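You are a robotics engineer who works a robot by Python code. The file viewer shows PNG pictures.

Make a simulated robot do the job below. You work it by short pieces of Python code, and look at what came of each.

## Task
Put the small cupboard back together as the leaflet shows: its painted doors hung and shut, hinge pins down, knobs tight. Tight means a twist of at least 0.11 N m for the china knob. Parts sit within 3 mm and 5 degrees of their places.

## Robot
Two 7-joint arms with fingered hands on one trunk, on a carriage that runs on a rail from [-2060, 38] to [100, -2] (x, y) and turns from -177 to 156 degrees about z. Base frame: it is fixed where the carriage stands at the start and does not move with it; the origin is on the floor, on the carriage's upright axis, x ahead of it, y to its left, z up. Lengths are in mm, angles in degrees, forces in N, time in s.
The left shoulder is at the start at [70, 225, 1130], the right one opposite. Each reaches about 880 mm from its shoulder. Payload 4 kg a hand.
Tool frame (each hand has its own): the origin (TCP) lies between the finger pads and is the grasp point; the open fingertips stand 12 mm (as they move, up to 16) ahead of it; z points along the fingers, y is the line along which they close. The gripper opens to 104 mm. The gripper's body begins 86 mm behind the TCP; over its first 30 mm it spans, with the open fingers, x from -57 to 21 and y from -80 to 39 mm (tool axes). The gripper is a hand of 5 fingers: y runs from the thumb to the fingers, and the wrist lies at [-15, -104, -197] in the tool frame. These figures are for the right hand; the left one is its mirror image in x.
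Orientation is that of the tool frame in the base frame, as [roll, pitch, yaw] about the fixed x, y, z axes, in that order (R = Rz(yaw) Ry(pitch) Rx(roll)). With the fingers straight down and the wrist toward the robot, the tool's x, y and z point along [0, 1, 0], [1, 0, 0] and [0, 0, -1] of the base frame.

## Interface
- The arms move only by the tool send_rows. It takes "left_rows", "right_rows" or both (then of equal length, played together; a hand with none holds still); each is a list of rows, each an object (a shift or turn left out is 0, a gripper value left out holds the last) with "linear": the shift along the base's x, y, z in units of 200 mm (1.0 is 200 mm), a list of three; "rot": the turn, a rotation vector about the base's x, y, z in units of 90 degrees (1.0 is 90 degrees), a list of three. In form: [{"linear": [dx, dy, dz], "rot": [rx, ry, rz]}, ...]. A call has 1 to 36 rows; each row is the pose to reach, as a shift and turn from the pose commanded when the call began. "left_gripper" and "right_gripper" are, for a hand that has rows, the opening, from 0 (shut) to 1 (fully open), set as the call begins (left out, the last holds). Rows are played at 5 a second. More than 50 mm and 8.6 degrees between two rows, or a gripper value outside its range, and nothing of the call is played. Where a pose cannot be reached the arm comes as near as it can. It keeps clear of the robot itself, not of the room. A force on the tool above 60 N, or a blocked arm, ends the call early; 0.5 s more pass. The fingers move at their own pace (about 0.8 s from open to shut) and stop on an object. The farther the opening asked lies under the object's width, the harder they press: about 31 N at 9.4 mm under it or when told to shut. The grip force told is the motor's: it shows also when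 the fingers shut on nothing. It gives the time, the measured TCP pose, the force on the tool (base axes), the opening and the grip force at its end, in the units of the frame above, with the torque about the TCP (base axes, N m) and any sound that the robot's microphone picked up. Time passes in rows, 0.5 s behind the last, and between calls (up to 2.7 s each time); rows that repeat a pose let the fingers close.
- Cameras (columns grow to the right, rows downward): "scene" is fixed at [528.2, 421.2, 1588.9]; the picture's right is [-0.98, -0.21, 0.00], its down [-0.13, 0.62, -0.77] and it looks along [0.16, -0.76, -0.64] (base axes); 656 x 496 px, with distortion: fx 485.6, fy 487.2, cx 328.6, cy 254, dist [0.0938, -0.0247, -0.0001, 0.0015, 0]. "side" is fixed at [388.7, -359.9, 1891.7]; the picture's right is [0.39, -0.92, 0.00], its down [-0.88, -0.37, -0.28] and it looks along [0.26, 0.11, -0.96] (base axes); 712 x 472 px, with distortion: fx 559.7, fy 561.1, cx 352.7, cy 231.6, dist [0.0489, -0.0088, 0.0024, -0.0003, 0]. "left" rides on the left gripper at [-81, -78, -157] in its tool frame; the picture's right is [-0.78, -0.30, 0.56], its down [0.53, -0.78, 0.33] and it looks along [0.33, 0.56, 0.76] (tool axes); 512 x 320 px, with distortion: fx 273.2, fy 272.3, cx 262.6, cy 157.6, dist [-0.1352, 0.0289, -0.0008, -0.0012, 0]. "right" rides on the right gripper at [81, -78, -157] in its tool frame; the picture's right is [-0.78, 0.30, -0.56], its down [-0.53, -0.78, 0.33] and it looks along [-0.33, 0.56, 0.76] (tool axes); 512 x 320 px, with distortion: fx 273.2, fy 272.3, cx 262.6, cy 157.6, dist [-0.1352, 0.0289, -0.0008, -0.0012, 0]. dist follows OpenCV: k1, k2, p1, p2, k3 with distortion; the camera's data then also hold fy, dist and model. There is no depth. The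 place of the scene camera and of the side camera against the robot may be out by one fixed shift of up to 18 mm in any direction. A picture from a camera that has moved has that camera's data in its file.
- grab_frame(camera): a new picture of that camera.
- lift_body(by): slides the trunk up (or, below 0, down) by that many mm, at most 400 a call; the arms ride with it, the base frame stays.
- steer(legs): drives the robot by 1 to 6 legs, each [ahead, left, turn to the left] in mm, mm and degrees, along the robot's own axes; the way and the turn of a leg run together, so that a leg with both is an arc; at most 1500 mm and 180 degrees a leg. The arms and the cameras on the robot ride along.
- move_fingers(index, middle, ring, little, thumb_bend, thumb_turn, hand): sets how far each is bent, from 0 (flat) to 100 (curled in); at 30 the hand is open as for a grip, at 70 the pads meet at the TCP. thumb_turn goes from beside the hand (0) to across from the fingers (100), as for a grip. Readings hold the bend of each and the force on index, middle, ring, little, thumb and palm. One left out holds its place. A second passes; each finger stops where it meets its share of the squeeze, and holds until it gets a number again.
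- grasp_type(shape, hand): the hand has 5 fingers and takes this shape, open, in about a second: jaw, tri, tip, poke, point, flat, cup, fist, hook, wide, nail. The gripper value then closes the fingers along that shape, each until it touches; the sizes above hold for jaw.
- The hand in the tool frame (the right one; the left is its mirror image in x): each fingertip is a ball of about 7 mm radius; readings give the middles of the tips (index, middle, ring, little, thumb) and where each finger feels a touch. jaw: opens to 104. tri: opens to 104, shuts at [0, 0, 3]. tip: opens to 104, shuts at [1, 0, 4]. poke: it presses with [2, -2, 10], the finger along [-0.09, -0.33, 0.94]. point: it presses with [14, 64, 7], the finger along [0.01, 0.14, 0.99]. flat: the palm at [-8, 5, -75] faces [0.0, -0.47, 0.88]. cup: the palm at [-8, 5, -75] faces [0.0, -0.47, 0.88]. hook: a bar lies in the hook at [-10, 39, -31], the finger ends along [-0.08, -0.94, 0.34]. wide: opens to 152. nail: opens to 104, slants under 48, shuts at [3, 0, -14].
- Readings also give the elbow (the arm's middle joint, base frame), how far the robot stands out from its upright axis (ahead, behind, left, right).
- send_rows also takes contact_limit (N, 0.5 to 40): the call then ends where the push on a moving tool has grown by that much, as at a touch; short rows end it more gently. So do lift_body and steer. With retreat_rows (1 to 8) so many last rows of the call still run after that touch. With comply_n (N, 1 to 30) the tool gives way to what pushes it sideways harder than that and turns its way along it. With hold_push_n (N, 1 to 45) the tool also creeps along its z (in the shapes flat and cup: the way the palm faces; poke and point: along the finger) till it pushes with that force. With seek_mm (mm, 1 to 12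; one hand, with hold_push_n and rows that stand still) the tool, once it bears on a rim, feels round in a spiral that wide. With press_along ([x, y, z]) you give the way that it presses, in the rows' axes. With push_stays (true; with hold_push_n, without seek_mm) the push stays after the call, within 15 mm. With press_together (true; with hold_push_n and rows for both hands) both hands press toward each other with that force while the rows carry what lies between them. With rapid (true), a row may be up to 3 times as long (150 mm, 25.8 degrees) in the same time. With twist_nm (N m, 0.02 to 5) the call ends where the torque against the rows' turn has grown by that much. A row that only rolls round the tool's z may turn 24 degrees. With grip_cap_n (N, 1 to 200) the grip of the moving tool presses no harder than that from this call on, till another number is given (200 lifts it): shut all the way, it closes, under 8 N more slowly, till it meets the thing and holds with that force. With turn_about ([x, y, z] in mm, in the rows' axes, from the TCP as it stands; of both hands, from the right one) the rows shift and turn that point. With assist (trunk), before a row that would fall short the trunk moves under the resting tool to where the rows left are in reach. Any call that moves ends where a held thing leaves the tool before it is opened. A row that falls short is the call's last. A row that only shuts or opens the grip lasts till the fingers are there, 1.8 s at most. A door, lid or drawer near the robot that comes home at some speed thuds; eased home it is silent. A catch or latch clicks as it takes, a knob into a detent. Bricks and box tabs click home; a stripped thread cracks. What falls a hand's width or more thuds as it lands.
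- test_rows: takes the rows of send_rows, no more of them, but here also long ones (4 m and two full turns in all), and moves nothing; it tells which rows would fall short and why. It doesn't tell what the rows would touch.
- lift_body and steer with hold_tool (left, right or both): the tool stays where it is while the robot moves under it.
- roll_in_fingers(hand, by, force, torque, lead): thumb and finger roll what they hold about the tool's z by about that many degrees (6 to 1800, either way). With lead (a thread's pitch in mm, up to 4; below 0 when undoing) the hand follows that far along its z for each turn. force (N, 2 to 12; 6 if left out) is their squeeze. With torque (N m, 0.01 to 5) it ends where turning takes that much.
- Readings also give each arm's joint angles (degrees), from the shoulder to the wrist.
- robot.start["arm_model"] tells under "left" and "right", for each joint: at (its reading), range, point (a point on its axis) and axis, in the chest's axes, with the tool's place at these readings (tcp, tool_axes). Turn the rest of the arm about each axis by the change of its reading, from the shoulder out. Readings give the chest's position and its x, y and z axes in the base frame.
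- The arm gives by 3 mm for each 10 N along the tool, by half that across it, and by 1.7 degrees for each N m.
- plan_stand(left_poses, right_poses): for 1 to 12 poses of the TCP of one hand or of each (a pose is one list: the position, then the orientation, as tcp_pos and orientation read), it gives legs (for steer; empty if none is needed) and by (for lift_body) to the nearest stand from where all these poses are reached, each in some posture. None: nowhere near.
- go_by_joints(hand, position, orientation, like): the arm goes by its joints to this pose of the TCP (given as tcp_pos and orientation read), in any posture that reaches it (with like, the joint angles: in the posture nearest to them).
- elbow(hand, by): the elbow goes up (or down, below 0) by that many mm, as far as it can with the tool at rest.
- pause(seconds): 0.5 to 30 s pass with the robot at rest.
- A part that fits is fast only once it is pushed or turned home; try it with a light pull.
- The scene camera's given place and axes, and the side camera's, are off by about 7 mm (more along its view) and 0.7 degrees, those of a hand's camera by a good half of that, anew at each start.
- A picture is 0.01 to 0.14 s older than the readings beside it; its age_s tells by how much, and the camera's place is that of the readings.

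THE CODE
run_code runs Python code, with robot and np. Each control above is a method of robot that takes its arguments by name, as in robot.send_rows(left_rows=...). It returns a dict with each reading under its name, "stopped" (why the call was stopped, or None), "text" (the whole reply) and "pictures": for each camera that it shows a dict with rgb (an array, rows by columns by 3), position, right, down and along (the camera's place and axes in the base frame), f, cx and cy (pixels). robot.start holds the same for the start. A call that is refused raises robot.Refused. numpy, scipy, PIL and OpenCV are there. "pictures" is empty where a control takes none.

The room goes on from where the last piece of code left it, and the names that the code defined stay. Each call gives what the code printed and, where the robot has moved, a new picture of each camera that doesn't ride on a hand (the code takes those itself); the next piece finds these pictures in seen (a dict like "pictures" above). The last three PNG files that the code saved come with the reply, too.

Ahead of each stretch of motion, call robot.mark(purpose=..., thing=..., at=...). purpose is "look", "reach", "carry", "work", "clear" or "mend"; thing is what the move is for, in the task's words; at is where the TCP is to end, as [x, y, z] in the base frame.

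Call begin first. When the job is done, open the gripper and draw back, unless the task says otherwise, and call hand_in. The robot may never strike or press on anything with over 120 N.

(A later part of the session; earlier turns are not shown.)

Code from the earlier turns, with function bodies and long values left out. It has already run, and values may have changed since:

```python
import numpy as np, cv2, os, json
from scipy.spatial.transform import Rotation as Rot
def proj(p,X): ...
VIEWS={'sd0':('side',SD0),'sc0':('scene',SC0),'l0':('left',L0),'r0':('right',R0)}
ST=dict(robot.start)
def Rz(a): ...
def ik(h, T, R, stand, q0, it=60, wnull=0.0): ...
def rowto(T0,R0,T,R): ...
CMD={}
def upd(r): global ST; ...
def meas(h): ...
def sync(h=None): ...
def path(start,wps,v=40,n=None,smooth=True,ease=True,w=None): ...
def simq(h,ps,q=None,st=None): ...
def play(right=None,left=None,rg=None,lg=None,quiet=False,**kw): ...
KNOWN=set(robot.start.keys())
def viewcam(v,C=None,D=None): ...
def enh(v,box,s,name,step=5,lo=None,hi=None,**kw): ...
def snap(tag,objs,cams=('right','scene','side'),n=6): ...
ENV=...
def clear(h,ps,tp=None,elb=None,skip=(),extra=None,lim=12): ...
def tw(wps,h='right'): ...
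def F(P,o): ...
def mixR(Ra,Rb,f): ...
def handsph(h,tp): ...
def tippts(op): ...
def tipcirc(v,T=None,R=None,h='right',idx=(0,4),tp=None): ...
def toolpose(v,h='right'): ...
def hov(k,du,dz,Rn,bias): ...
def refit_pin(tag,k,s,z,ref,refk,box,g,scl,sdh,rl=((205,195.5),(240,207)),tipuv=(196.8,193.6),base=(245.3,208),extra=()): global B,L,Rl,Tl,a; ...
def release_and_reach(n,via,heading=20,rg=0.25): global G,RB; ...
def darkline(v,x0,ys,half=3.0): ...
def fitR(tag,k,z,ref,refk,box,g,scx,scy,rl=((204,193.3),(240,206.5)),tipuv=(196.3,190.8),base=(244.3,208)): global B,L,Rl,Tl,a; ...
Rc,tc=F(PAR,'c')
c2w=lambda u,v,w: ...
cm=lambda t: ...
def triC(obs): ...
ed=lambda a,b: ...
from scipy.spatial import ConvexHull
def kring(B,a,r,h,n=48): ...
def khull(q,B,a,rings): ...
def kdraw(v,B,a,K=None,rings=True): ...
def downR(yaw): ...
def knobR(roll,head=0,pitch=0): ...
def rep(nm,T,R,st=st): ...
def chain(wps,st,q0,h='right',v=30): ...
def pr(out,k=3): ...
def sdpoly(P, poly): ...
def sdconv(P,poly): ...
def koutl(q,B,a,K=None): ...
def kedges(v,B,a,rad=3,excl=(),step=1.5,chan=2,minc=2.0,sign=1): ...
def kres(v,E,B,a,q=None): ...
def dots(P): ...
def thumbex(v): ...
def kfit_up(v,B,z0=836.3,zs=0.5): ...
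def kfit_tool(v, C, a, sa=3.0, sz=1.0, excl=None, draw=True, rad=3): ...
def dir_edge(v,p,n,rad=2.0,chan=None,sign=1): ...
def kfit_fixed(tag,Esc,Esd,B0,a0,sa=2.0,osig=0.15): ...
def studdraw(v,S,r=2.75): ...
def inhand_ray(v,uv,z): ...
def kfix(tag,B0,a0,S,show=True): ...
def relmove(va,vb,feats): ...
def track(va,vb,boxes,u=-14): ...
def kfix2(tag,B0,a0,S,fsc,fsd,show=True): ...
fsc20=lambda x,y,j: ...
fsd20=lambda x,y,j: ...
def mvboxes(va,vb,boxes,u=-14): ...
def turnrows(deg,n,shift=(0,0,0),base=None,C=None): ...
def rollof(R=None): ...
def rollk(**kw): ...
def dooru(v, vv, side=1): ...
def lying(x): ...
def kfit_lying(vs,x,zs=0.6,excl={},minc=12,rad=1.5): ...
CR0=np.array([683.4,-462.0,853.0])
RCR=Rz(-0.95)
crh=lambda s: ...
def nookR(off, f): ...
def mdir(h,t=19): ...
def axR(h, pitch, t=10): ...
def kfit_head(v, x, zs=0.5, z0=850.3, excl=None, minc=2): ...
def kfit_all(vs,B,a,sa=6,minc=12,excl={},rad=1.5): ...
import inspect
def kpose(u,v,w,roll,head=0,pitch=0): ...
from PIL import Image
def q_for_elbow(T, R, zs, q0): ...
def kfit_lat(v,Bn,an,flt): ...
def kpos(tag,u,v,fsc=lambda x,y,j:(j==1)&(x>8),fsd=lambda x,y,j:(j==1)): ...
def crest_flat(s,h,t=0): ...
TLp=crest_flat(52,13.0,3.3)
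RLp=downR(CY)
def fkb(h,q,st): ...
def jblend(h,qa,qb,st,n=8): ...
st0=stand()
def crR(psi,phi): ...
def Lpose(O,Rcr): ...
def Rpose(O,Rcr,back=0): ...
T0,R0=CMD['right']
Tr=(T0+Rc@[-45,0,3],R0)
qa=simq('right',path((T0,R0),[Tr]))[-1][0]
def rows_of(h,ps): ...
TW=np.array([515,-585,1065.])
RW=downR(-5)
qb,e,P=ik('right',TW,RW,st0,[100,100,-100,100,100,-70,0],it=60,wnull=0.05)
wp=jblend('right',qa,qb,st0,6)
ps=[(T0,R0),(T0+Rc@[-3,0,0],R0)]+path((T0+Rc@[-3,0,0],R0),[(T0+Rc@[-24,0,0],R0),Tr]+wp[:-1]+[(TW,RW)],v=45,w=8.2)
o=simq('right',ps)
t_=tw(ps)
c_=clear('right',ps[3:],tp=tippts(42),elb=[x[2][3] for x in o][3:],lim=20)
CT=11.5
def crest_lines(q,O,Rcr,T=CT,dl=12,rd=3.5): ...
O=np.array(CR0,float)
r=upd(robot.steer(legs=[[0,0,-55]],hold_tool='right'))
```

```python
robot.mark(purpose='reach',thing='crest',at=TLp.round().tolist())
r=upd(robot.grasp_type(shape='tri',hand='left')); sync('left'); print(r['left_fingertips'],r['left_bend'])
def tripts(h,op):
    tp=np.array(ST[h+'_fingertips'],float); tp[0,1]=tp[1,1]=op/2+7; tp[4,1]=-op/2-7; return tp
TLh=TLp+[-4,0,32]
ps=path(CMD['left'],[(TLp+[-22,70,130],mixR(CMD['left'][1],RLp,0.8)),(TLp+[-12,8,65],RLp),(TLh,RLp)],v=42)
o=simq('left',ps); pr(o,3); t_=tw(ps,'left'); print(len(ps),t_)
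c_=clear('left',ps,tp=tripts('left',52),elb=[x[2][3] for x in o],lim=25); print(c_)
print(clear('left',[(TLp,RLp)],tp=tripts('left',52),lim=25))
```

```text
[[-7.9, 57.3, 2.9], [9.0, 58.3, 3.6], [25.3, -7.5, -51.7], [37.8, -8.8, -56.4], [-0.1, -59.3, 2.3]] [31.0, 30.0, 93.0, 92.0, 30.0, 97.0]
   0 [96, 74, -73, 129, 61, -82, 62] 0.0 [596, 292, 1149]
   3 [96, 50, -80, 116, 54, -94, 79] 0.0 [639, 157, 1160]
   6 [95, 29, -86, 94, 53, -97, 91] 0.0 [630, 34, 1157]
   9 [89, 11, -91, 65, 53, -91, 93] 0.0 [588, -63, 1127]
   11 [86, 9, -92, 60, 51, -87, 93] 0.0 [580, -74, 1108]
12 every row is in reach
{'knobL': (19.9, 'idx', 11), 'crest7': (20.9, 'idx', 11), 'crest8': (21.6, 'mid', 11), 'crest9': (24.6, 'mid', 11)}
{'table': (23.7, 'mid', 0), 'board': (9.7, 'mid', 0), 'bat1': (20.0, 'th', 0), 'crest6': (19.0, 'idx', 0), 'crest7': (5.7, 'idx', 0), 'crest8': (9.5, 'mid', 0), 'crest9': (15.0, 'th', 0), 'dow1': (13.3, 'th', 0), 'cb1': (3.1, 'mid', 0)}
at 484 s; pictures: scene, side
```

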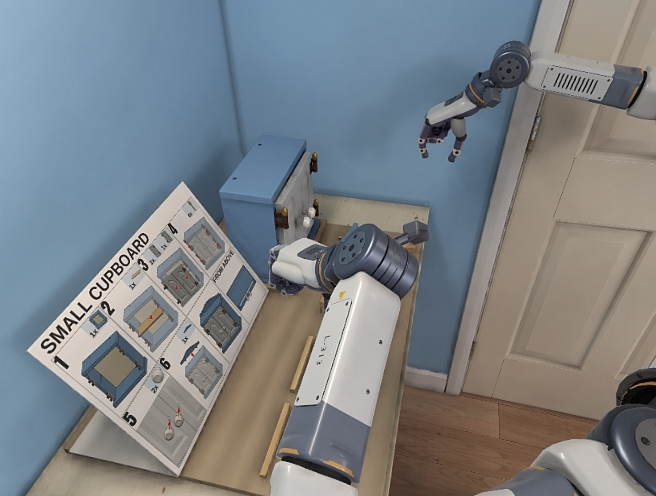

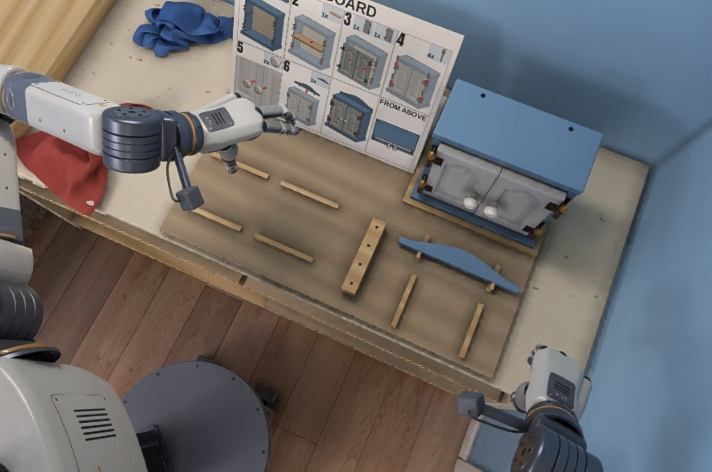

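```python
GL=np.array([13.4,50,3.3]); TLp=O+RCR@GL; TLh=TLp+[-2,0,32]
ps=path(CMD['left'],[(TLp+[-22,70,130],mixR(CMD['left'][1],RLp,0.8)),(TLp+[-12,8,65],RLp),(TLh,RLp)],v=40)
robot.mark(purpose='reach',thing='crest',at=TLp.round().tolist())
r=play(left=ps,lg=0.48)
print(ST['left_fingertips'])
vs=snap('119',[],cams=('left','scene','side')); print(vs)
Image.fromarray(VIEWS['l119'][1]['rgb']).resize((1024,640),Image.BICUBIC).save('b.png')
enh('l119',(20,60,380,300),3,'a.png',step=20,lo=10,hi=200,lines=crest_lines(viewcam('l119'),O,RCR))
```

```text
left t 487.3 stopped: None | tcp [ 697.4 -410.3  888.1] err [ 1.8  1.9 -0.2] [ 0.1 -0.4 -0.1] | F [-0.6, 0.1, -0.1] M [0.04, 0.0, 0.0] | w 49.7 0.1 [0.0, 0.0, 0.1, 0.0, 0.1, 0.0] 
    q [83.6, 8.6, -86.8, 58.2, 46.1, -88.5, 90.2] elbow [574.0, -76.3, 1094.1] chest z 1131.3
   * left joints allow a turn about the tool's z of : [120.0, -30.0]
[[-7.7, 32.1, 3.6], [9.0, 31.8, 2.5], [25.0, -6.8, -55.2], [37.3, -8.0, -61.8], [0.2, -32.6, 3.1]]
['l119', 'sc119', 'sd119']
at 487 s; pictures: scene, side, b.png, a.png
```

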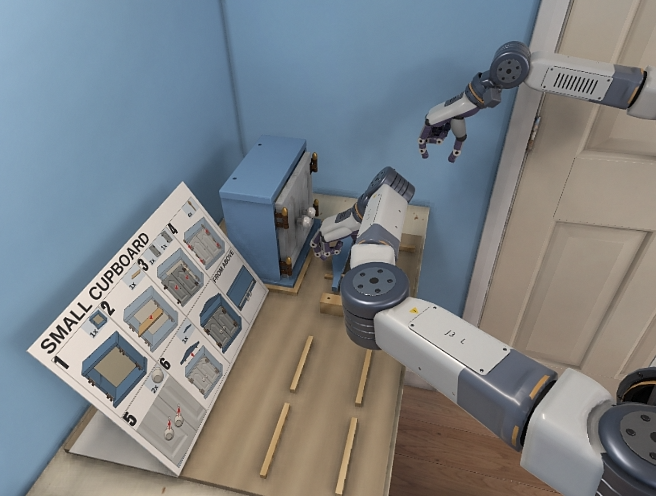

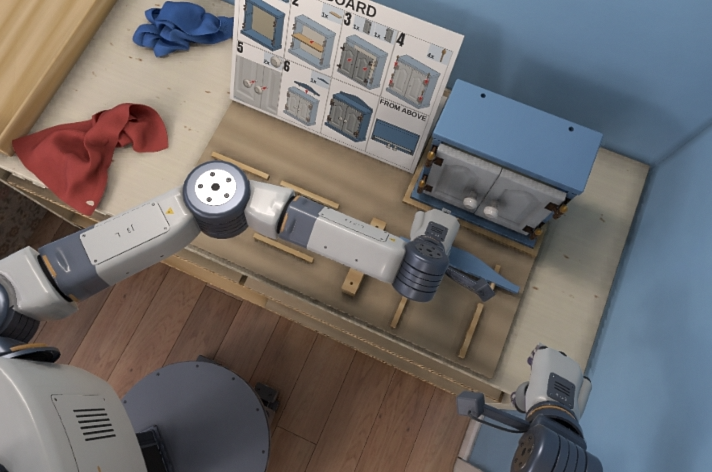

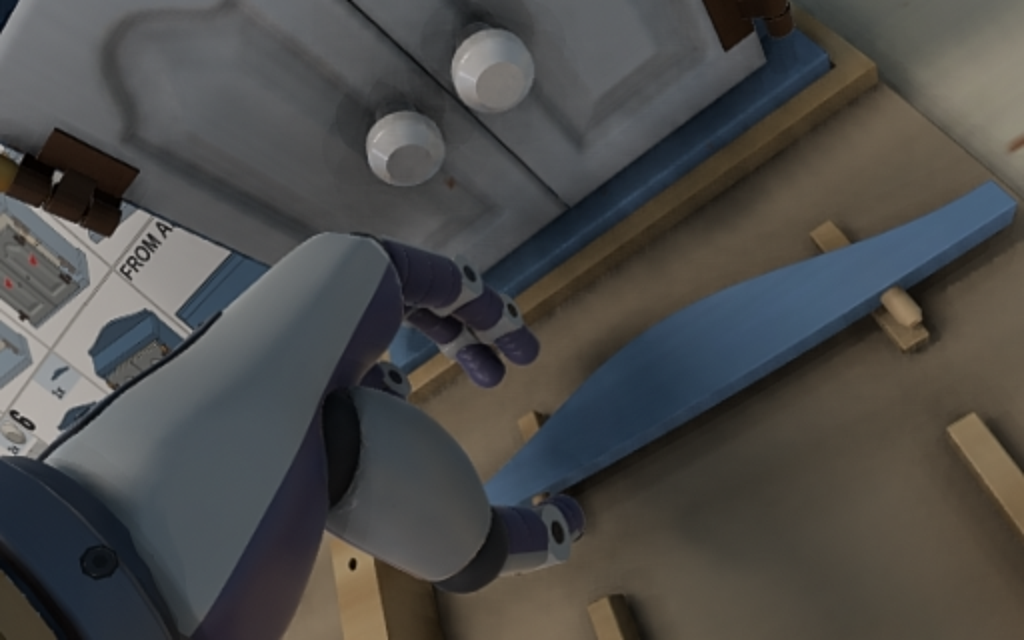

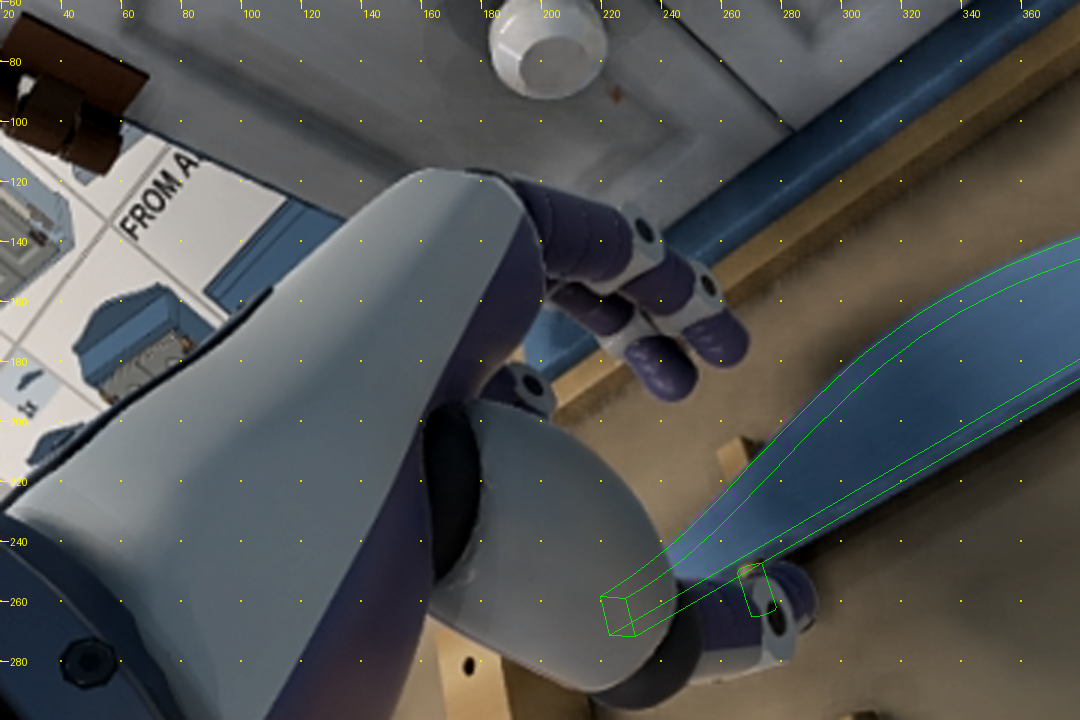

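```python
enh('l119',(420,80,512,185),9,'a.png',step=5,lo=10,hi=200,lines=crest_lines(viewcam('l119'),O,RCR))
Tl,Rl=toolpose('l119','left'); print(Tl,meas('left')[0])
enh('l119',(215,155,335,285),7,'b.png',step=10,lo=10,hi=200,lines=crest_lines(viewcam('l119'),O,RCR)+tipcirc('l119',Tl,Rl,h='left',idx=(0,1,4)))
enh('sc119',(300,205,370,300),10,'c.png',step=5,lo=10,hi=200,lines=crest_lines(viewcam('sc119'),O,RCR)+tipcirc('sc119',h='left',idx=(0,1,4)))
```

```text
[ 697.28388452 -410.44404149  888.36396692] [ 697.4 -410.3  888.1]
at 487 s; pictures: a.png, b.png, c.png
```

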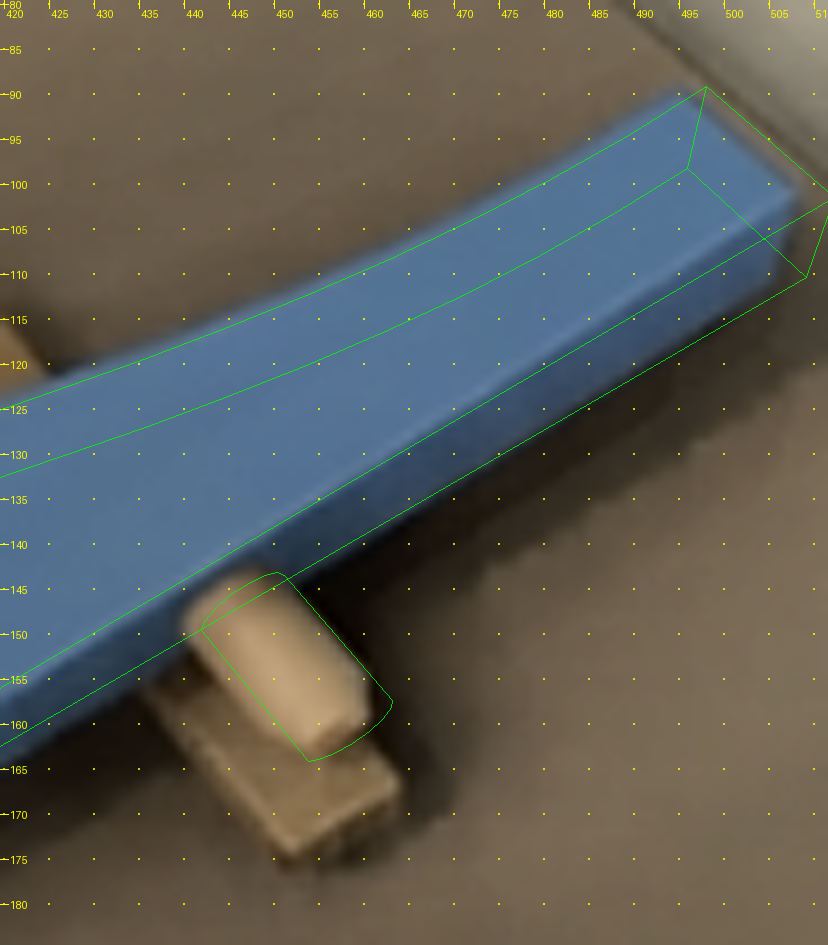

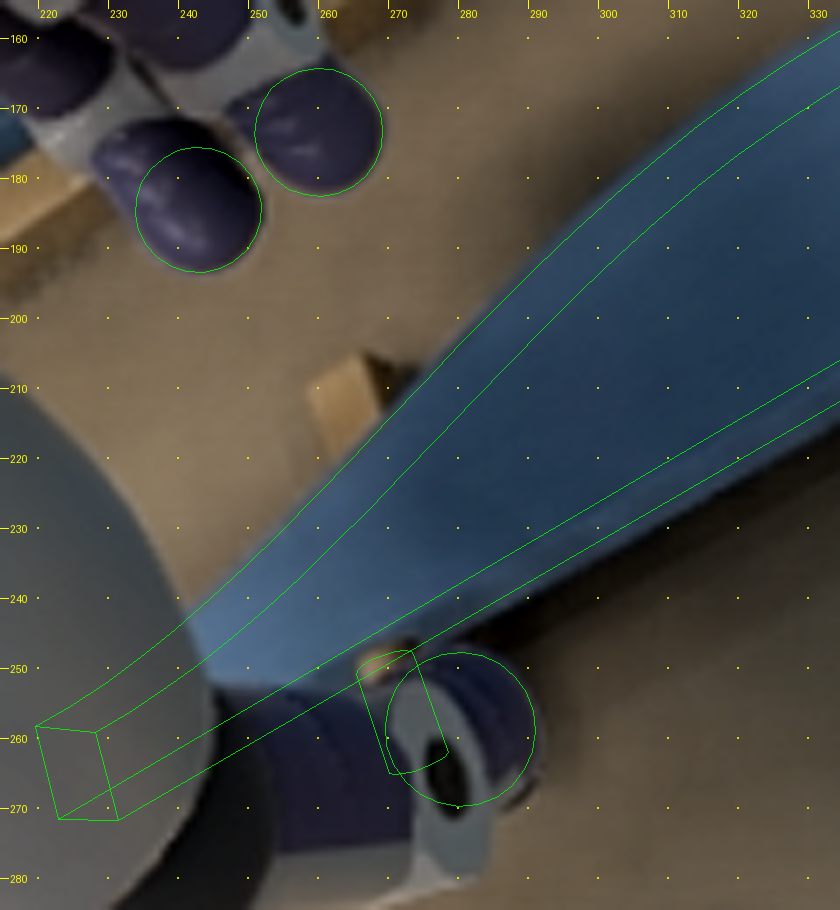

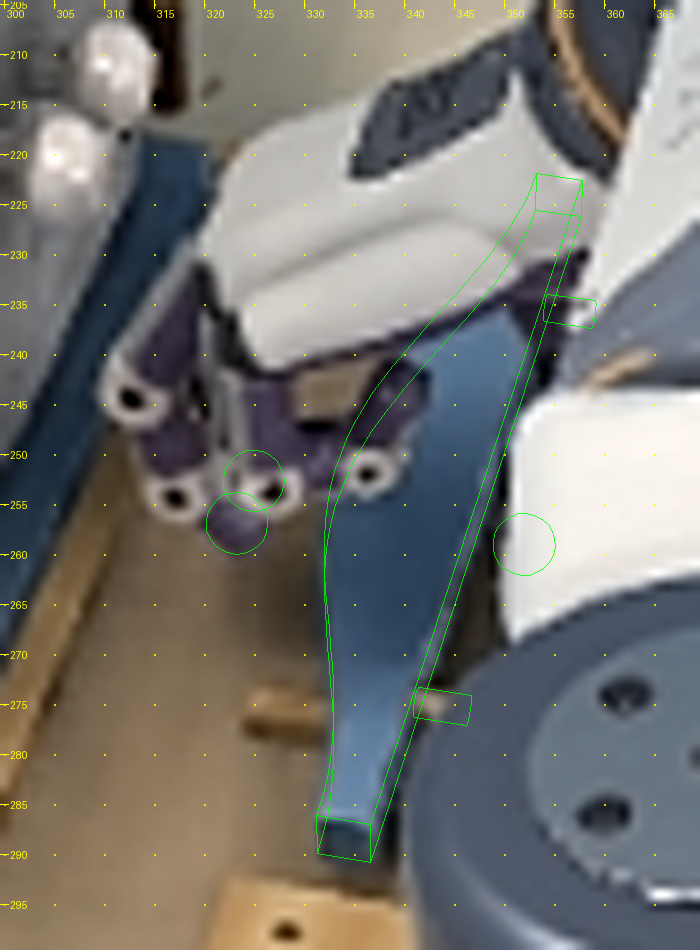

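```python
T0,R0=CMD['left']; d=np.array([-0.4,-1.5,-32.0])
ps=[(T0+d*f,R0) for f in (0.2,0.5,0.75,0.92,1)]
robot.mark(purpose='reach',thing='crest',at=(meas('left')[0]+d).round().tolist())
r=play(left=ps,lg=0.42,contact_limit=4)
vs=snap('120',[],cams=('left','scene','side'))
Tl,Rl=toolpose('l120','left')
enh('l120',(215,140,335,270),7,'b.png',step=10,lo=10,hi=200,lines=crest_lines(viewcam('l120'),O,RCR)+tipcirc('l120',Tl,Rl,h='left',idx=(0,1,4)))
enh('sc120',(300,215,370,300),10,'c.png',step=5,lo=10,hi=200,lines=crest_lines(viewcam('sc120'),O,RCR)+tipcirc('sc120',h='left',idx=(0,1,4)))
print(ST['left_fingertips'])
```

```text
left t 489.2 stopped: None | tcp [ 694.2 -415.3  856.4] err [-1.  -1.6  0.1] [-0.  -0.3 -0.1] | F [-0.3, 0.9, 0.3] M [0.0, 0.02, -0.01] | w 43.9 0.0 [0.0, 0.0, 0.0, 0.1, 0.1, 0.0] 
    q [80.7, 7.2, -87.4, 55.9, 44.1, -85.9, 91.2] elbow [565.1, -80.2, 1073.9] chest z 1131.5
   * left joints allow a turn about the tool's z of : [120.0, -30.0]
[[-8.1, 29.2, 4.3], [9.0, 28.9, 4.2], [25.0, -6.8, -55.2], [35.6, -8.2, -62.1], [0.5, -29.9, 2.5]]
at 489 s; pictures: scene, side, b.png, c.png
```

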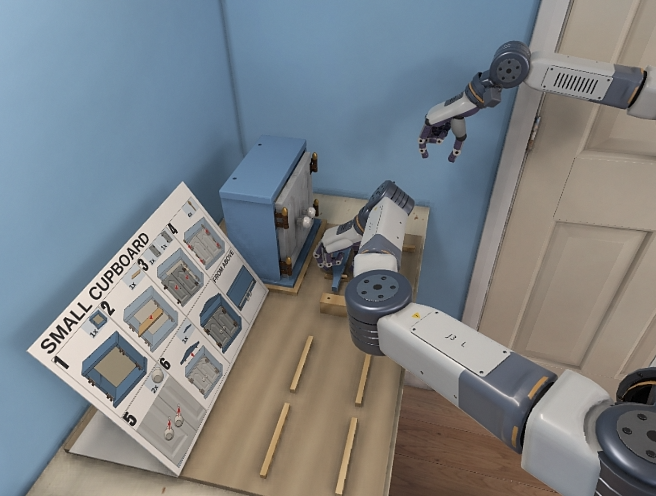

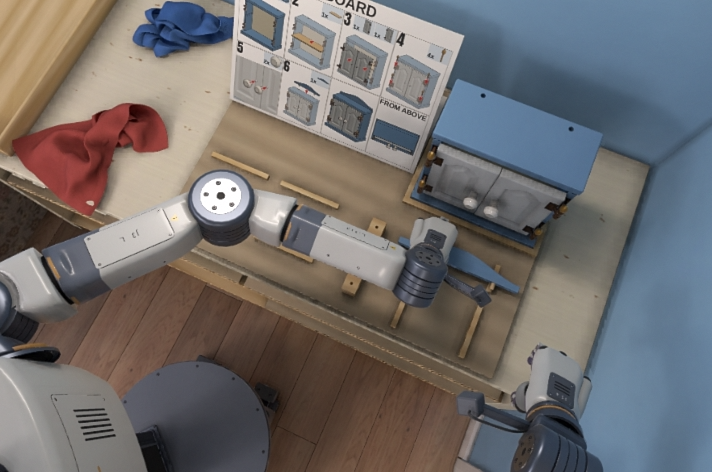

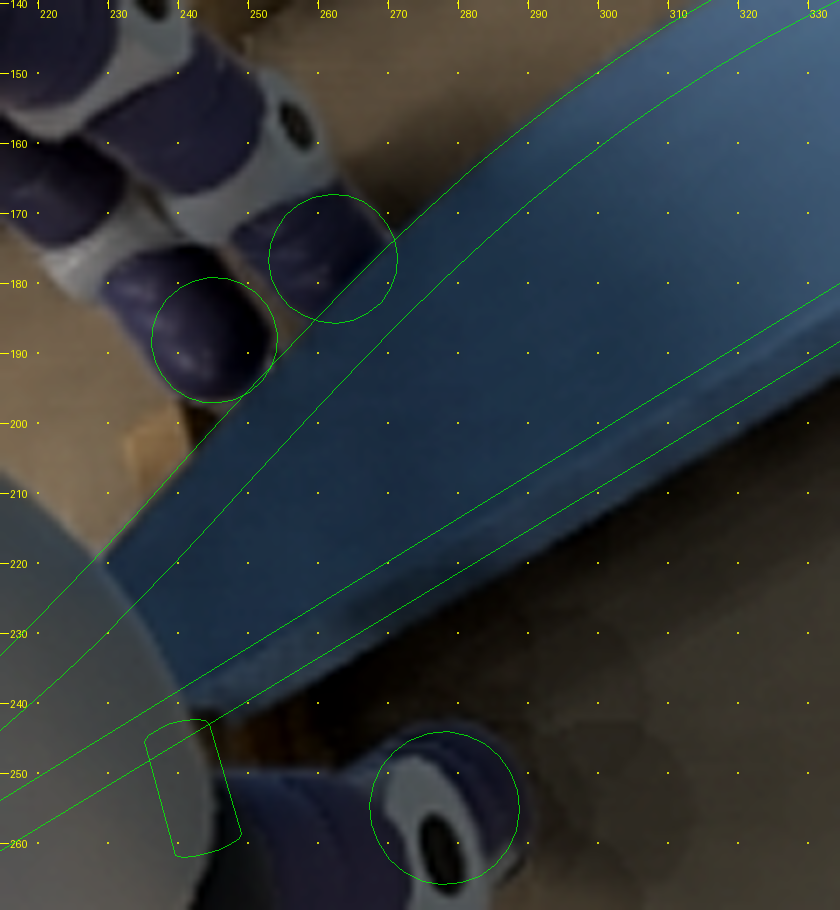

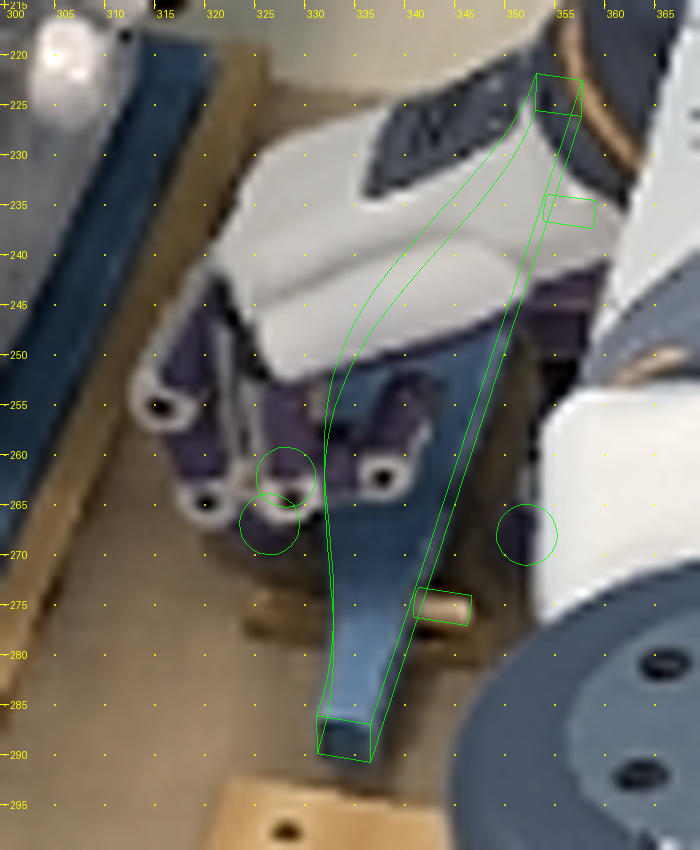

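```python
T0,R0=CMD['left']; d=np.array([2.2,0.8,0])
r=play(left=[(T0+d,R0)]*5,lg=0,grip_cap_n=14)
print(ST['left_fingertips'])
vs=snap('121',[],cams=('left','scene','side'))
Tl,Rl=toolpose('l121','left')
enh('l121',(215,60,512,270),4,'b.png',step=20,lo=10,hi=200,lines=crest_lines(viewcam('l121'),O,RCR)+tipcirc('l121',Tl,Rl,h='left',idx=(0,1,4)))
```

```text
left t 490.7 stopped: None | tcp [ 697.9 -412.8  855.8] err [ 0.5  0.1 -0.5] [-0.  -0.3 -0.1] | F [-0.2, 0.1, 0.4] M [0.06, -0.01, 0.02] | w 23.5 8.0 [2.9, 2.4, 0.0, 0.1, 5.5, 0.1] 
    q [80.7, 7.6, -87.4, 56.1, 44.1, -85.8, 91.0] elbow [572.3, -78.7, 1076.8] chest z 1131.5
   * left_mean force : [0.19, -0.2, 0.34]
   * left_touch : [[-9.3, 15.0, 4.2], [6.8, 8.8, 3.5], None, None, [-0.3, -16.6, 3.2]]
   * right_mean force : [0.15, -0.03, -0.22]
   * left joints allow a turn about the tool's z of : [120.0, -30.0]
[[-8.4, 20.4, 4.0], [9.3, 13.7, 4.4], [24.7, -6.8, -57.2], [36.2, -8.0, -62.5], [-0.3, -22.0, 2.7]]
at 491 s; pictures: scene, side, b.png
```

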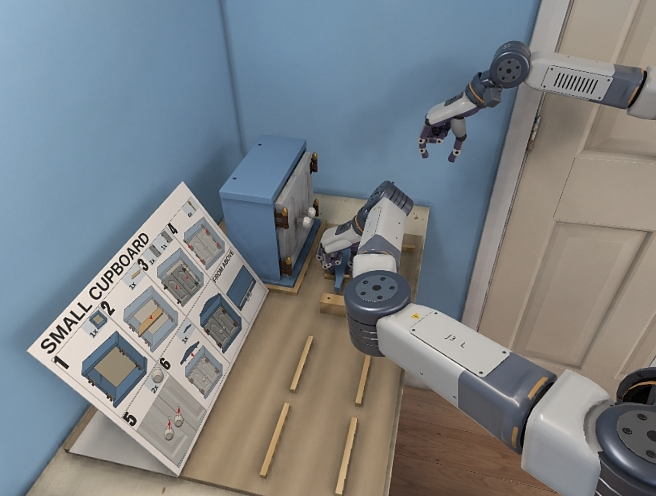

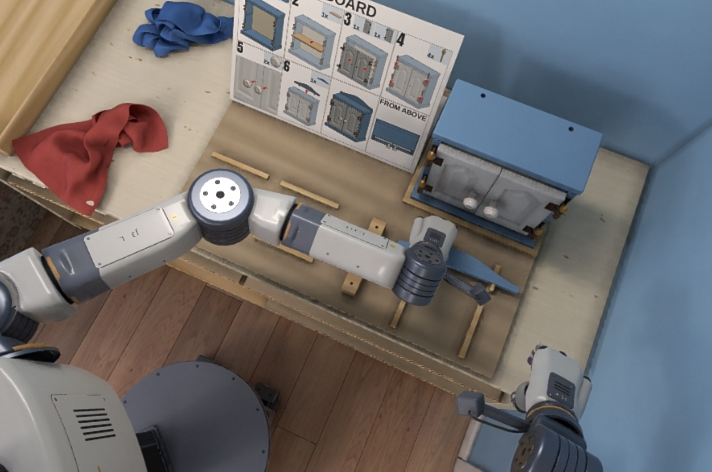

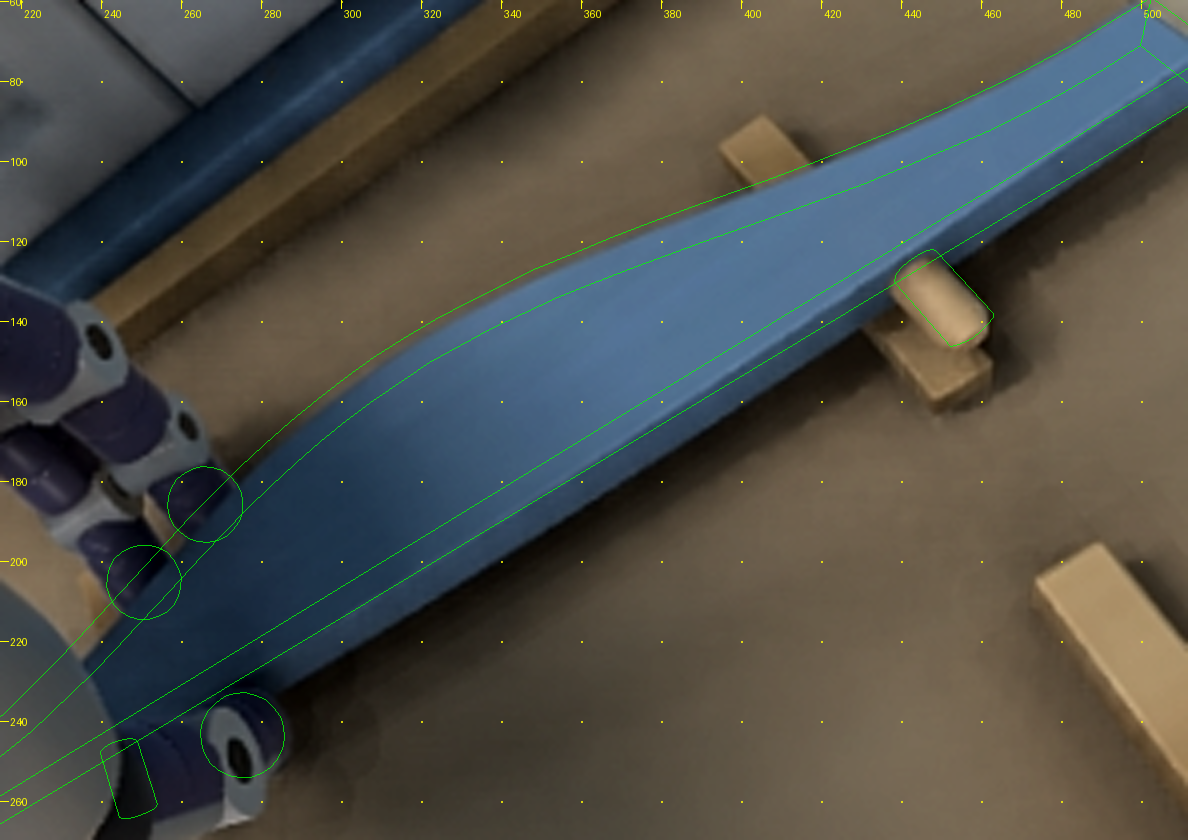

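```python
r=upd(robot.grasp_type(shape='tri',hand='right')); sync('right'); print(r['right_fingertips'],r['left_finger forces'],r['left_fingertips'])
# crest in the left tool frame (from the touches and the picture)
Tl,Rl=meas('left')
OL=np.array([-49.0,-16.6,2.8]); RL_=downR(0).T@Rz(0.5)   # origin and axes (h,s,t) in left tool
def Lpose(O,Rcr): R=Rcr@RL_.T; return np.array(O)-R@OL,R
GR=np.array([23.5,-14,0.])
def handpts(h,T,R,tp,elb=None):
    N,X,Rr=handsph(h,tp); return N,X@R.T+T,Rr
def hh(psL,psR,tpL,tpR):
    best=(1e9,)
    for i,(a,b) in enumerate(zip(psL,psR)):
        N1,X1,r1=handpts('left',*a,tpL); N2,X2,r2=handpts('right',*b,tpR); D=np.linalg.norm(X1[:,None]-X2[None],axis=2)-r1[:,None]-r2[None]; j=np.unravel_index(D.argmin(),D.shape)
        if D[j]<best[0]: best=(round(D[j],1),i,N1[j[0]],N2[j[1]])
    return best
crpts=np.array([[h,s,t] for s in np.linspace(-122,122,25) for h in (0,crh(s)) for t in (-5.75,5.75)]+[[-12,75,0],[-12,-75,0]])
heldL=OL+crpts@RL_.T
tpL=np.array(ST['left_fingertips']); tpR=tripts('right',44)
for OH,psi,phi in (([610,-405,990],-45,90),([620,-420,990],-40,90),([620,-420,980],-40,82)):
    Rcr=crR(psi,phi); T0,R0=CMD['left']
    psL=[(T0+[0,0,4],R0)]+path((T0+[0,0,4],R0),[(T0+[-3,0,35],R0),Lpose(OH,Rcr)],w=7,v=30); o=simq('left',psL); print(OH,psi,phi,len(psL),tw(psL,'left')); pr(o,4)
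    print(clear('left',psL[2:],elb=[x[2][3] for x in o][2:],extra=heldL,skip=[k for k in ENV if k.startswith(('crest','dow'))],lim=25))
    k=6; psR=[CMD['right']]*k+path(CMD['right'],[Rpose(OH,Rcr,55)],n=len(psL)-k); o=simq('right',psR+path(psR[-1],[Rpose(OH,Rcr)])); pr(o[-1:]); print(tw(psR),hh(psL,psR,tpL,tpR),hh([psL[-1]],[Rpose(OH,Rcr)],tpL,tpR))
```

```text
[[7.9, 58.4, 3.5], [-8.8, 52.4, 5.2], [-25.1, -7.4, -54.8], [-35.9, -9.4, -62.5], [0.5, -59.4, 1.7]] [3.7, 4.4, 0.0, 0.0, 8.1, 0.0] [[-9.0, 18.3, 3.8], [7.4, 13.5, 2.4], [24.8, -7.0, -64.1], [36.7, -6.9, -69.2], [-0.4, -21.2, 4.2]]
[610, -405, 990] -45 90 19 every row is in reach
   0 [81, 8, -87, 57, 45, -87, 91] 0.0 [573, -77, 1080]
   4 [86, 14, -90, 75, 36, -90, 99] 0.0 [594, -51, 1106]
   8 [86, 20, -98, 94, 13, -92, 109] 0.0 [611, -19, 1109]
   12 [82, 25, -103, 103, -19, -93, 112] 0.0 [620, 11, 1082]
   16 [73, 30, -106, 101, -54, -89, 117] 0.0 [621, 49, 1038]
   18 [69, 32, -103, 98, -64, -86, 118] 0.0 [618, 62, 1020]
{'board': (11.3, 'cuff', 16), 'block': (23.3, 'cuff', 16)}
   0 [104, 13, -96, 80, 68, -78, 75] 0.0 [219, -474, 1211]
right hand would fall short: row 17, 18, 19 (row 17: the arm would meet the other arm; short by 6.0 mm and 1.0 degrees; the last pose is in reach with the trunk moved by -50.0 mm; with assist the robot looks for a place from which the rows are in reach) (np.float64(41.2), 18, np.str_('idx'), np.str_('th')) (np.float64(31.3), 0, np.str_('idx'), np.str_('th'))
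[620, -420, 990] -40 90 18 every row is in reach
   0 [81, 8, -87, 57, 45, -87, 91] 0.0 [573, -77, 1080]
   4 [86, 13, -91, 75, 35, -91, 100] 0.0 [593, -52, 1107]
   8 [87, 18, -99, 93, 11, -94, 109] 0.0 [608, -26, 1110]
   12 [82, 22, -106, 100, -22, -96, 112] 0.0 [615, -2, 1081]
   16 [73, 27, -107, 95, -56, -92, 116] 0.0 [615, 30, 1034]
   17 [71, 27, -105, 95, -60, -91, 116] 0.0 [613, 36, 1025]
{'board': (12.0, 'cuff', 15), 'block': (12.1, 'cuff', 15)}
   0 [103, 13, -95, 77, 69, -74, 67] 0.0 [217, -477, 1204]
right hand would fall short: row 16, 17, 18 (row 16: the arm would meet the other arm; short by 7.0 mm and 1.0 degrees; the last pose is in reach with the trunk moved by -50.0 mm; with assist the robot looks for a place from which the rows are in reach) (np.float64(41.2), 17, np.str_('idx'), np.str_('th')) (np.float64(31.3), 0, np.str_('idx'), np.str_('th'))
[620, -420, 980] -40 82 17 every row is in reach
   0 [81, 8, -87, 57, 45, -87, 91] 0.0 [573, -77, 1080]
   4 [86, 14, -91, 76, 36, -90, 99] 0.0 [594, -51, 1107]
   8 [87, 19, -99, 94, 11, -92, 108] 0.0 [610, -22, 1109]
   12 [82, 24, -105, 101, -22, -93, 111] 0.0 [619, 8, 1080]
   16 [73, 28, -105, 99, -51, -88, 113] 0.0 [618, 40, 1036]
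{}
   0 [102, 10, -95, 67, 77, -76, 59] 0.0 [233, -465, 1199]
right hand would fall short: row 15, 16, 17 (row 15: the arm would meet the other arm; short by 9.0 mm and 2.0 degrees; the last pose is in reach with the trunk moved by -50.0 mm; with assist the robot looks for a place from which the rows are in reach) (np.float64(41.2), 16, np.str_('idx'), np.str_('th')) (np.float64(31.3), 0, np.str_('idx'), np.str_('th'))
at 494 s; pictures: scene, side
```

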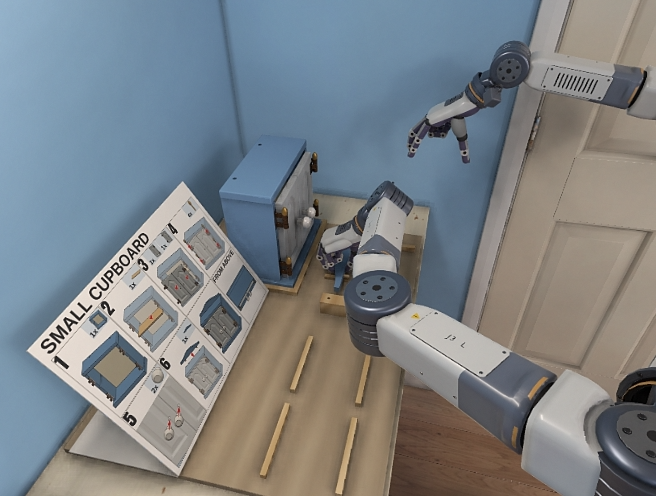

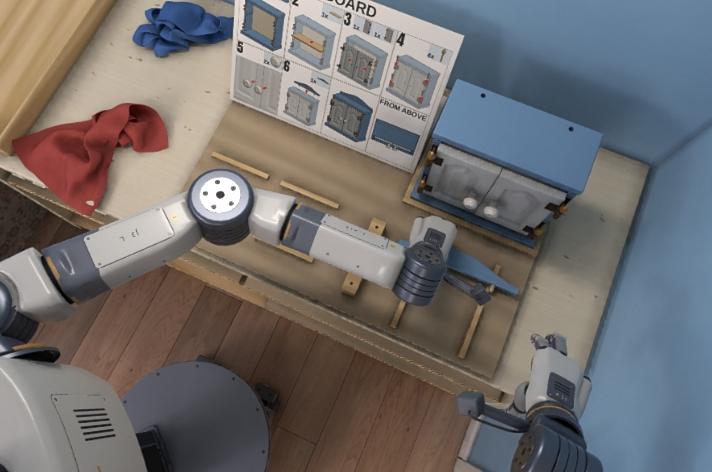

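```python
def tw2(psL,psR): return robot.test_rows(left_rows=rows_of('left',psL),right_rows=rows_of('right',psR))['text'].split('\n')[0]
OH=np.array([610,-405,1020.]); Rcr=crR(-45,90); T0,R0=CMD['left']
psL=[(T0+[0,0,4],R0)]+path((T0+[0,0,4],R0),[(T0+[-3,0,35],R0),Lpose(OH,Rcr)],w=7,v=30); o=simq('left',psL); pr(o,6)
print(clear('left',psL[2:],elb=[x[2][3] for x in o][2:],extra=heldL,skip=[k for k in ENV if k.startswith(('crest','dow'))],lim=25))
for s_ in (-14,-6,0):
    GR=np.array([23.5,s_,0.])
    k=8; psR=[CMD['right']]*k+path(CMD['right'],[Rpose(OH,Rcr,55)],n=len(psL)-k); dn=path(psR[-1],[Rpose(OH,Rcr)],n=4)
    print(s_,tw2(psL+[psL[-1]]*4,psR+dn),hh(psL,psR,tpL,tpR),hh([psL[-1]],[Rpose(OH,Rcr)],tpL,tpR))
pr(simq('right',psR+dn),6)
print(max(np.degrees(Rot.from_matrix(a[1]@b[1].T).magnitude()) for a,b in zip(psR[1:],psR[:-1])),max(np.linalg.norm(a[0]-b[0]) for a,b in zip(psR[1:],psR[:-1])))
```

```text
0 [81, 8, -87, 57, 45, -87, 91] 0.0 [573, -77, 1080]
   6 [88, 17, -94, 86, 26, -91, 104] 0.0 [604, -34, 1117]
   12 [85, 25, -103, 104, -16, -93, 111] 0.0 [623, 13, 1098]
   18 [72, 33, -103, 102, -61, -85, 116] 0.0 [624, 64, 1038]
{}
-14 every row is in reach (np.float64(41.2), 18, np.str_('idx'), np.str_('th')) (np.float64(31.3), 0, np.str_('idx'), np.str_('th'))
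-6 every row is in reach (np.float64(34.0), 18, np.str_('idx'), np.str_('th')) (np.float64(23.6), 0, np.str_('idx'), np.str_('th'))
0 every row is in reach (np.float64(28.8), 18, np.str_('idx'), np.str_('th')) (np.float64(17.8), 0, np.str_('idx'), np.str_('th'))
   0 [108, 36, -98, 70, 103, -61, -1] 0.0 [93, -538, 1215]
   6 [104, 37, -90, 70, 98, -64, 0] 0.0 [95, -541, 1198]
   12 [107, 27, -92, 79, 82, -69, 38] 0.0 [142, -518, 1224]
   18 [111, 9, -93, 72, 76, -82, 69] 0.0 [227, -449, 1253]
   22 [107, 10, -95, 76, 71, -80, 73] 0.0 [228, -461, 1226]
4.159733034713519 22.667077471224015
at 496 s; pictures: scene, side
```

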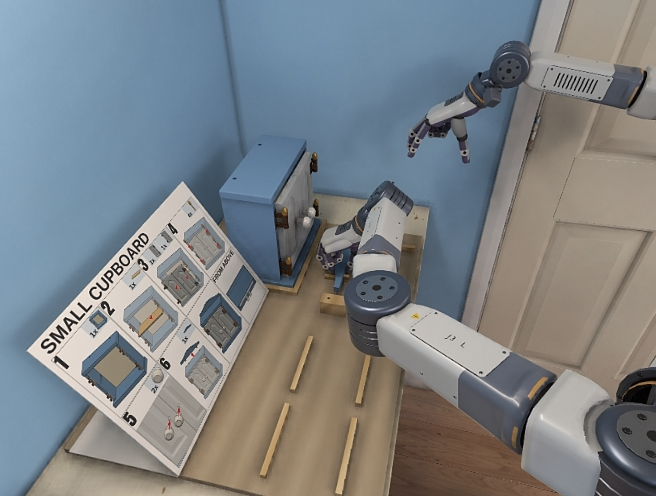

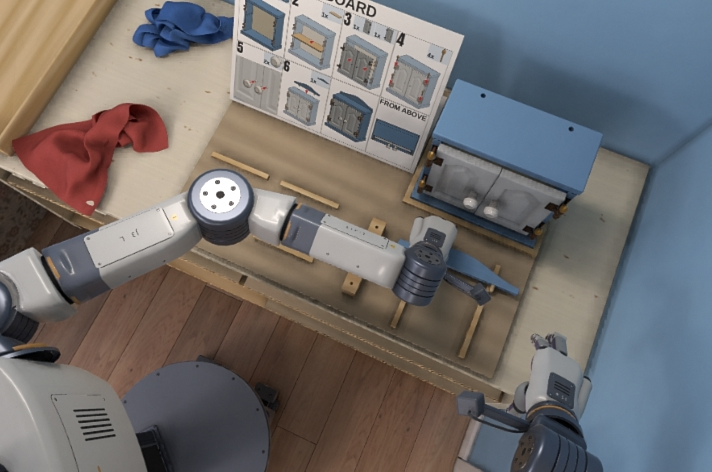

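```python
vs=snap('122',[],cams=('left','scene','side'))
Tl,Rl=toolpose('l122','left')
enh('l122',(215,60,512,270),4,'b.png',step=20,lo=10,hi=200,lines=crest_lines(viewcam('l122'),O,RCR)+tipcirc('l122',Tl,Rl,h='left',idx=(0,1,4)))
enh('sc122',(300,215,370,300),10,'c.png',step=5,lo=10,hi=200,lines=crest_lines(viewcam('sc122'),O,RCR))
print({k:v for k,v in VIEWS['l122'][1].items() if k!='rgb'})
```

```text
{'position': array([ 616.7144873 , -491.8869122 , 1012.64505304]), 'right': array([-0.30748573, -0.77023678, -0.5587377 ]), 'down': array([-0.7642141 ,  0.54974602, -0.33727753]), 'along': array([ 0.56694739,  0.3232872 , -0.75766487]), 'f': 273.2, 'cx': 262.6, 'cy': 157.6, 'fy': 272.3, 'dist': array([-0.1352,  0.0289, -0.0008, -0.0012,  0.    ]), 'model': 'radial', 'age_s': 0.048, 'blended': True}
at 499 s; pictures: b.png, c.png
```

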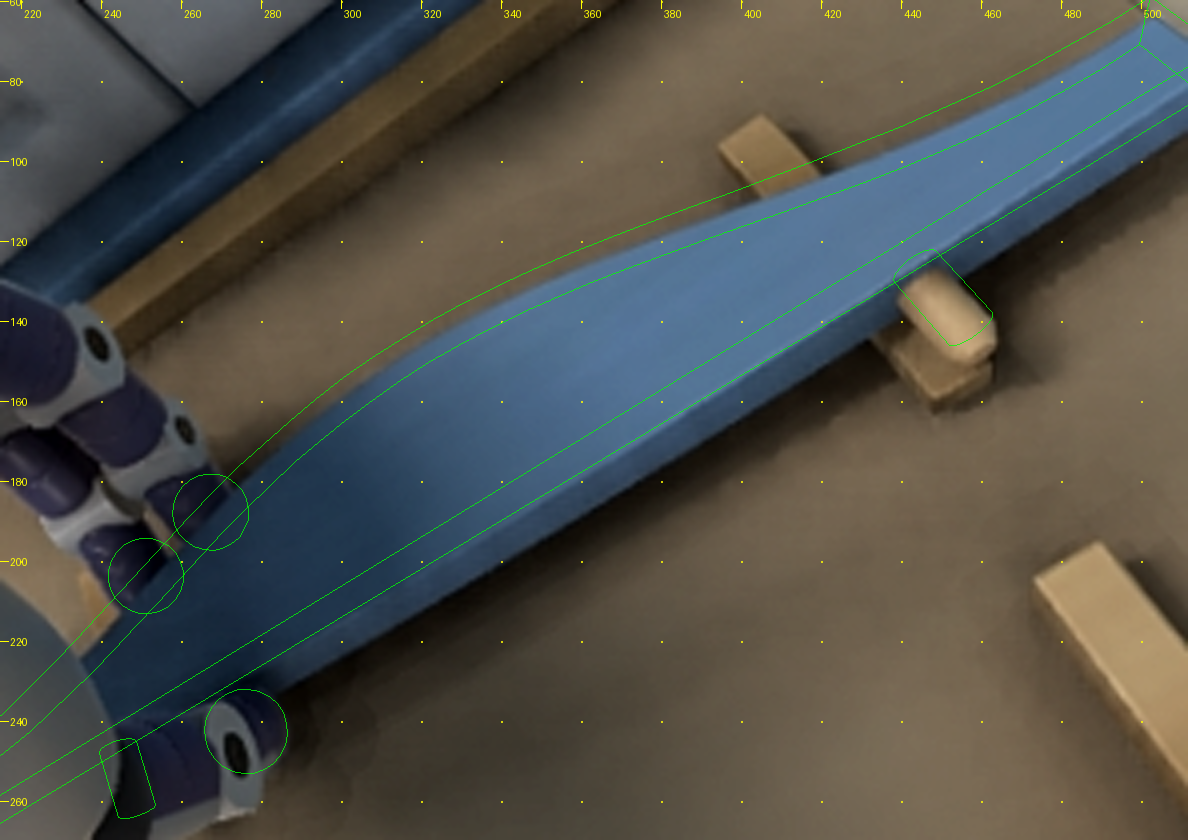

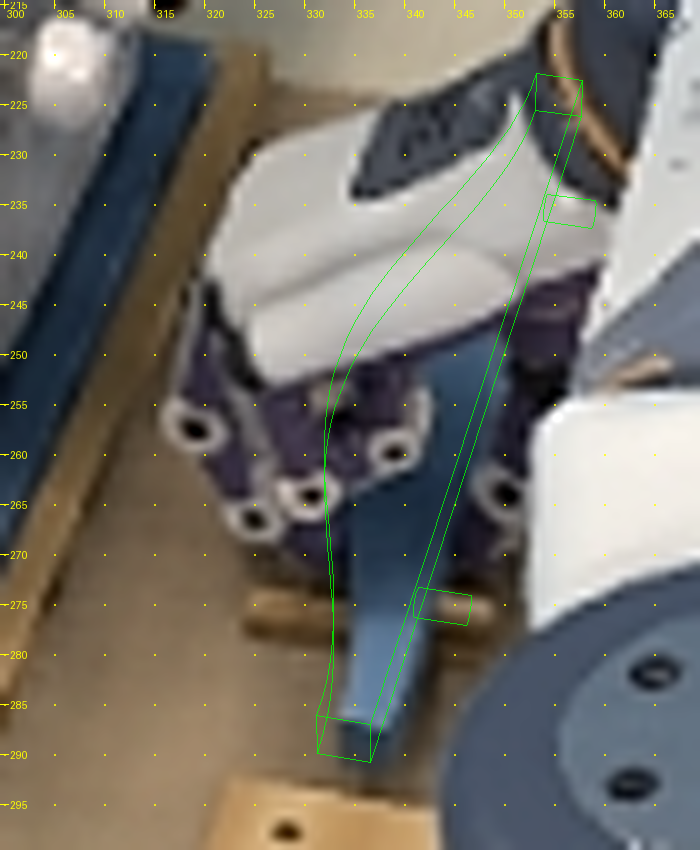

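```python
RL_=downR(0).T@Rz(0.0); GR=np.array([23.5,-6,0.]); T0,R0=CMD['left']
psL=[(T0+[0,0,4],R0)]+path((T0+[0,0,4],R0),[(T0+[-3,0,35],R0),Lpose(OH,Rcr)],w=7,v=30)
k=8; psR=[CMD['right']]*k+path(CMD['right'],[Rpose(OH,Rcr,50)],n=len(psL)-k)
robot.mark(purpose='carry',thing='crest',at=psL[-1][0].round().tolist())
r=play(left=psL,right=psR,lg=0,rg=0.42)
vs=snap('123',[],cams=('left','right','scene','side'))
def crest_from_left(v):
    Tl,Rl=toolpose(v,'left'); return Tl+Rl@OL,Rl@RL_
Oc,Rcc=crest_from_left('l123')
enh('l123',(215,40,512,280),4,'a.png',step=20,lo=10,hi=220,lines=crest_lines(viewcam('l123'),Oc,Rcc))
enh('r123',(0,40,400,320),3,'b.png',step=20,lo=10,hi=220,lines=crest_lines(viewcam('r123'),Oc,Rcc))
```

```text
right t 504.2 stopped: None | tcp [ 605.6 -408.3 1092.4] err [-0.2  0.9 -1.1] [ 0.2 -0.1  0. ] | F [-0.3, -0.2, -0.4] M [-0.01, 0.0, -0.02] | w 44.7 0.0 [0.1, 0.0, 0.1, 0.1, 0.0, 0.1] 
    q [120.6, 7.6, -109.0, 72.8, 88.8, -71.5, 70.0] elbow [211.1, -430.9, 1296.6] chest z 1131.3
left t 504.2 stopped: None | tcp [ 641.3 -368.1 1035.7] err [-1.4  0.3 -0.9] [-0.1 -0.1  0. ] | F [-0.4, 0.4, -0.6] M [0.02, -0.04, 0.0] | w 20.6 14.4 [5.9, 6.3, 0.0, 0.1, 13.4, 0.0] 
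    q [84.9, 28.3, -119.2, 101.2, -52.0, -95.7, 123.5] elbow [625.1, 32.3, 1093.8] chest z 1131.3
   * left_touch : [[-9.9, 13.9, 3.3], [8.3, 9.1, 3.5], None, None, [-0.3, -16.0, 2.7]]
   * left joints allow a turn about the tool's z of : [300.0, -150.0]
   * right joints allow a turn about the tool's z of : [60.0, -110.0]
at 504 s; pictures: scene, side, a.png, b.png
```

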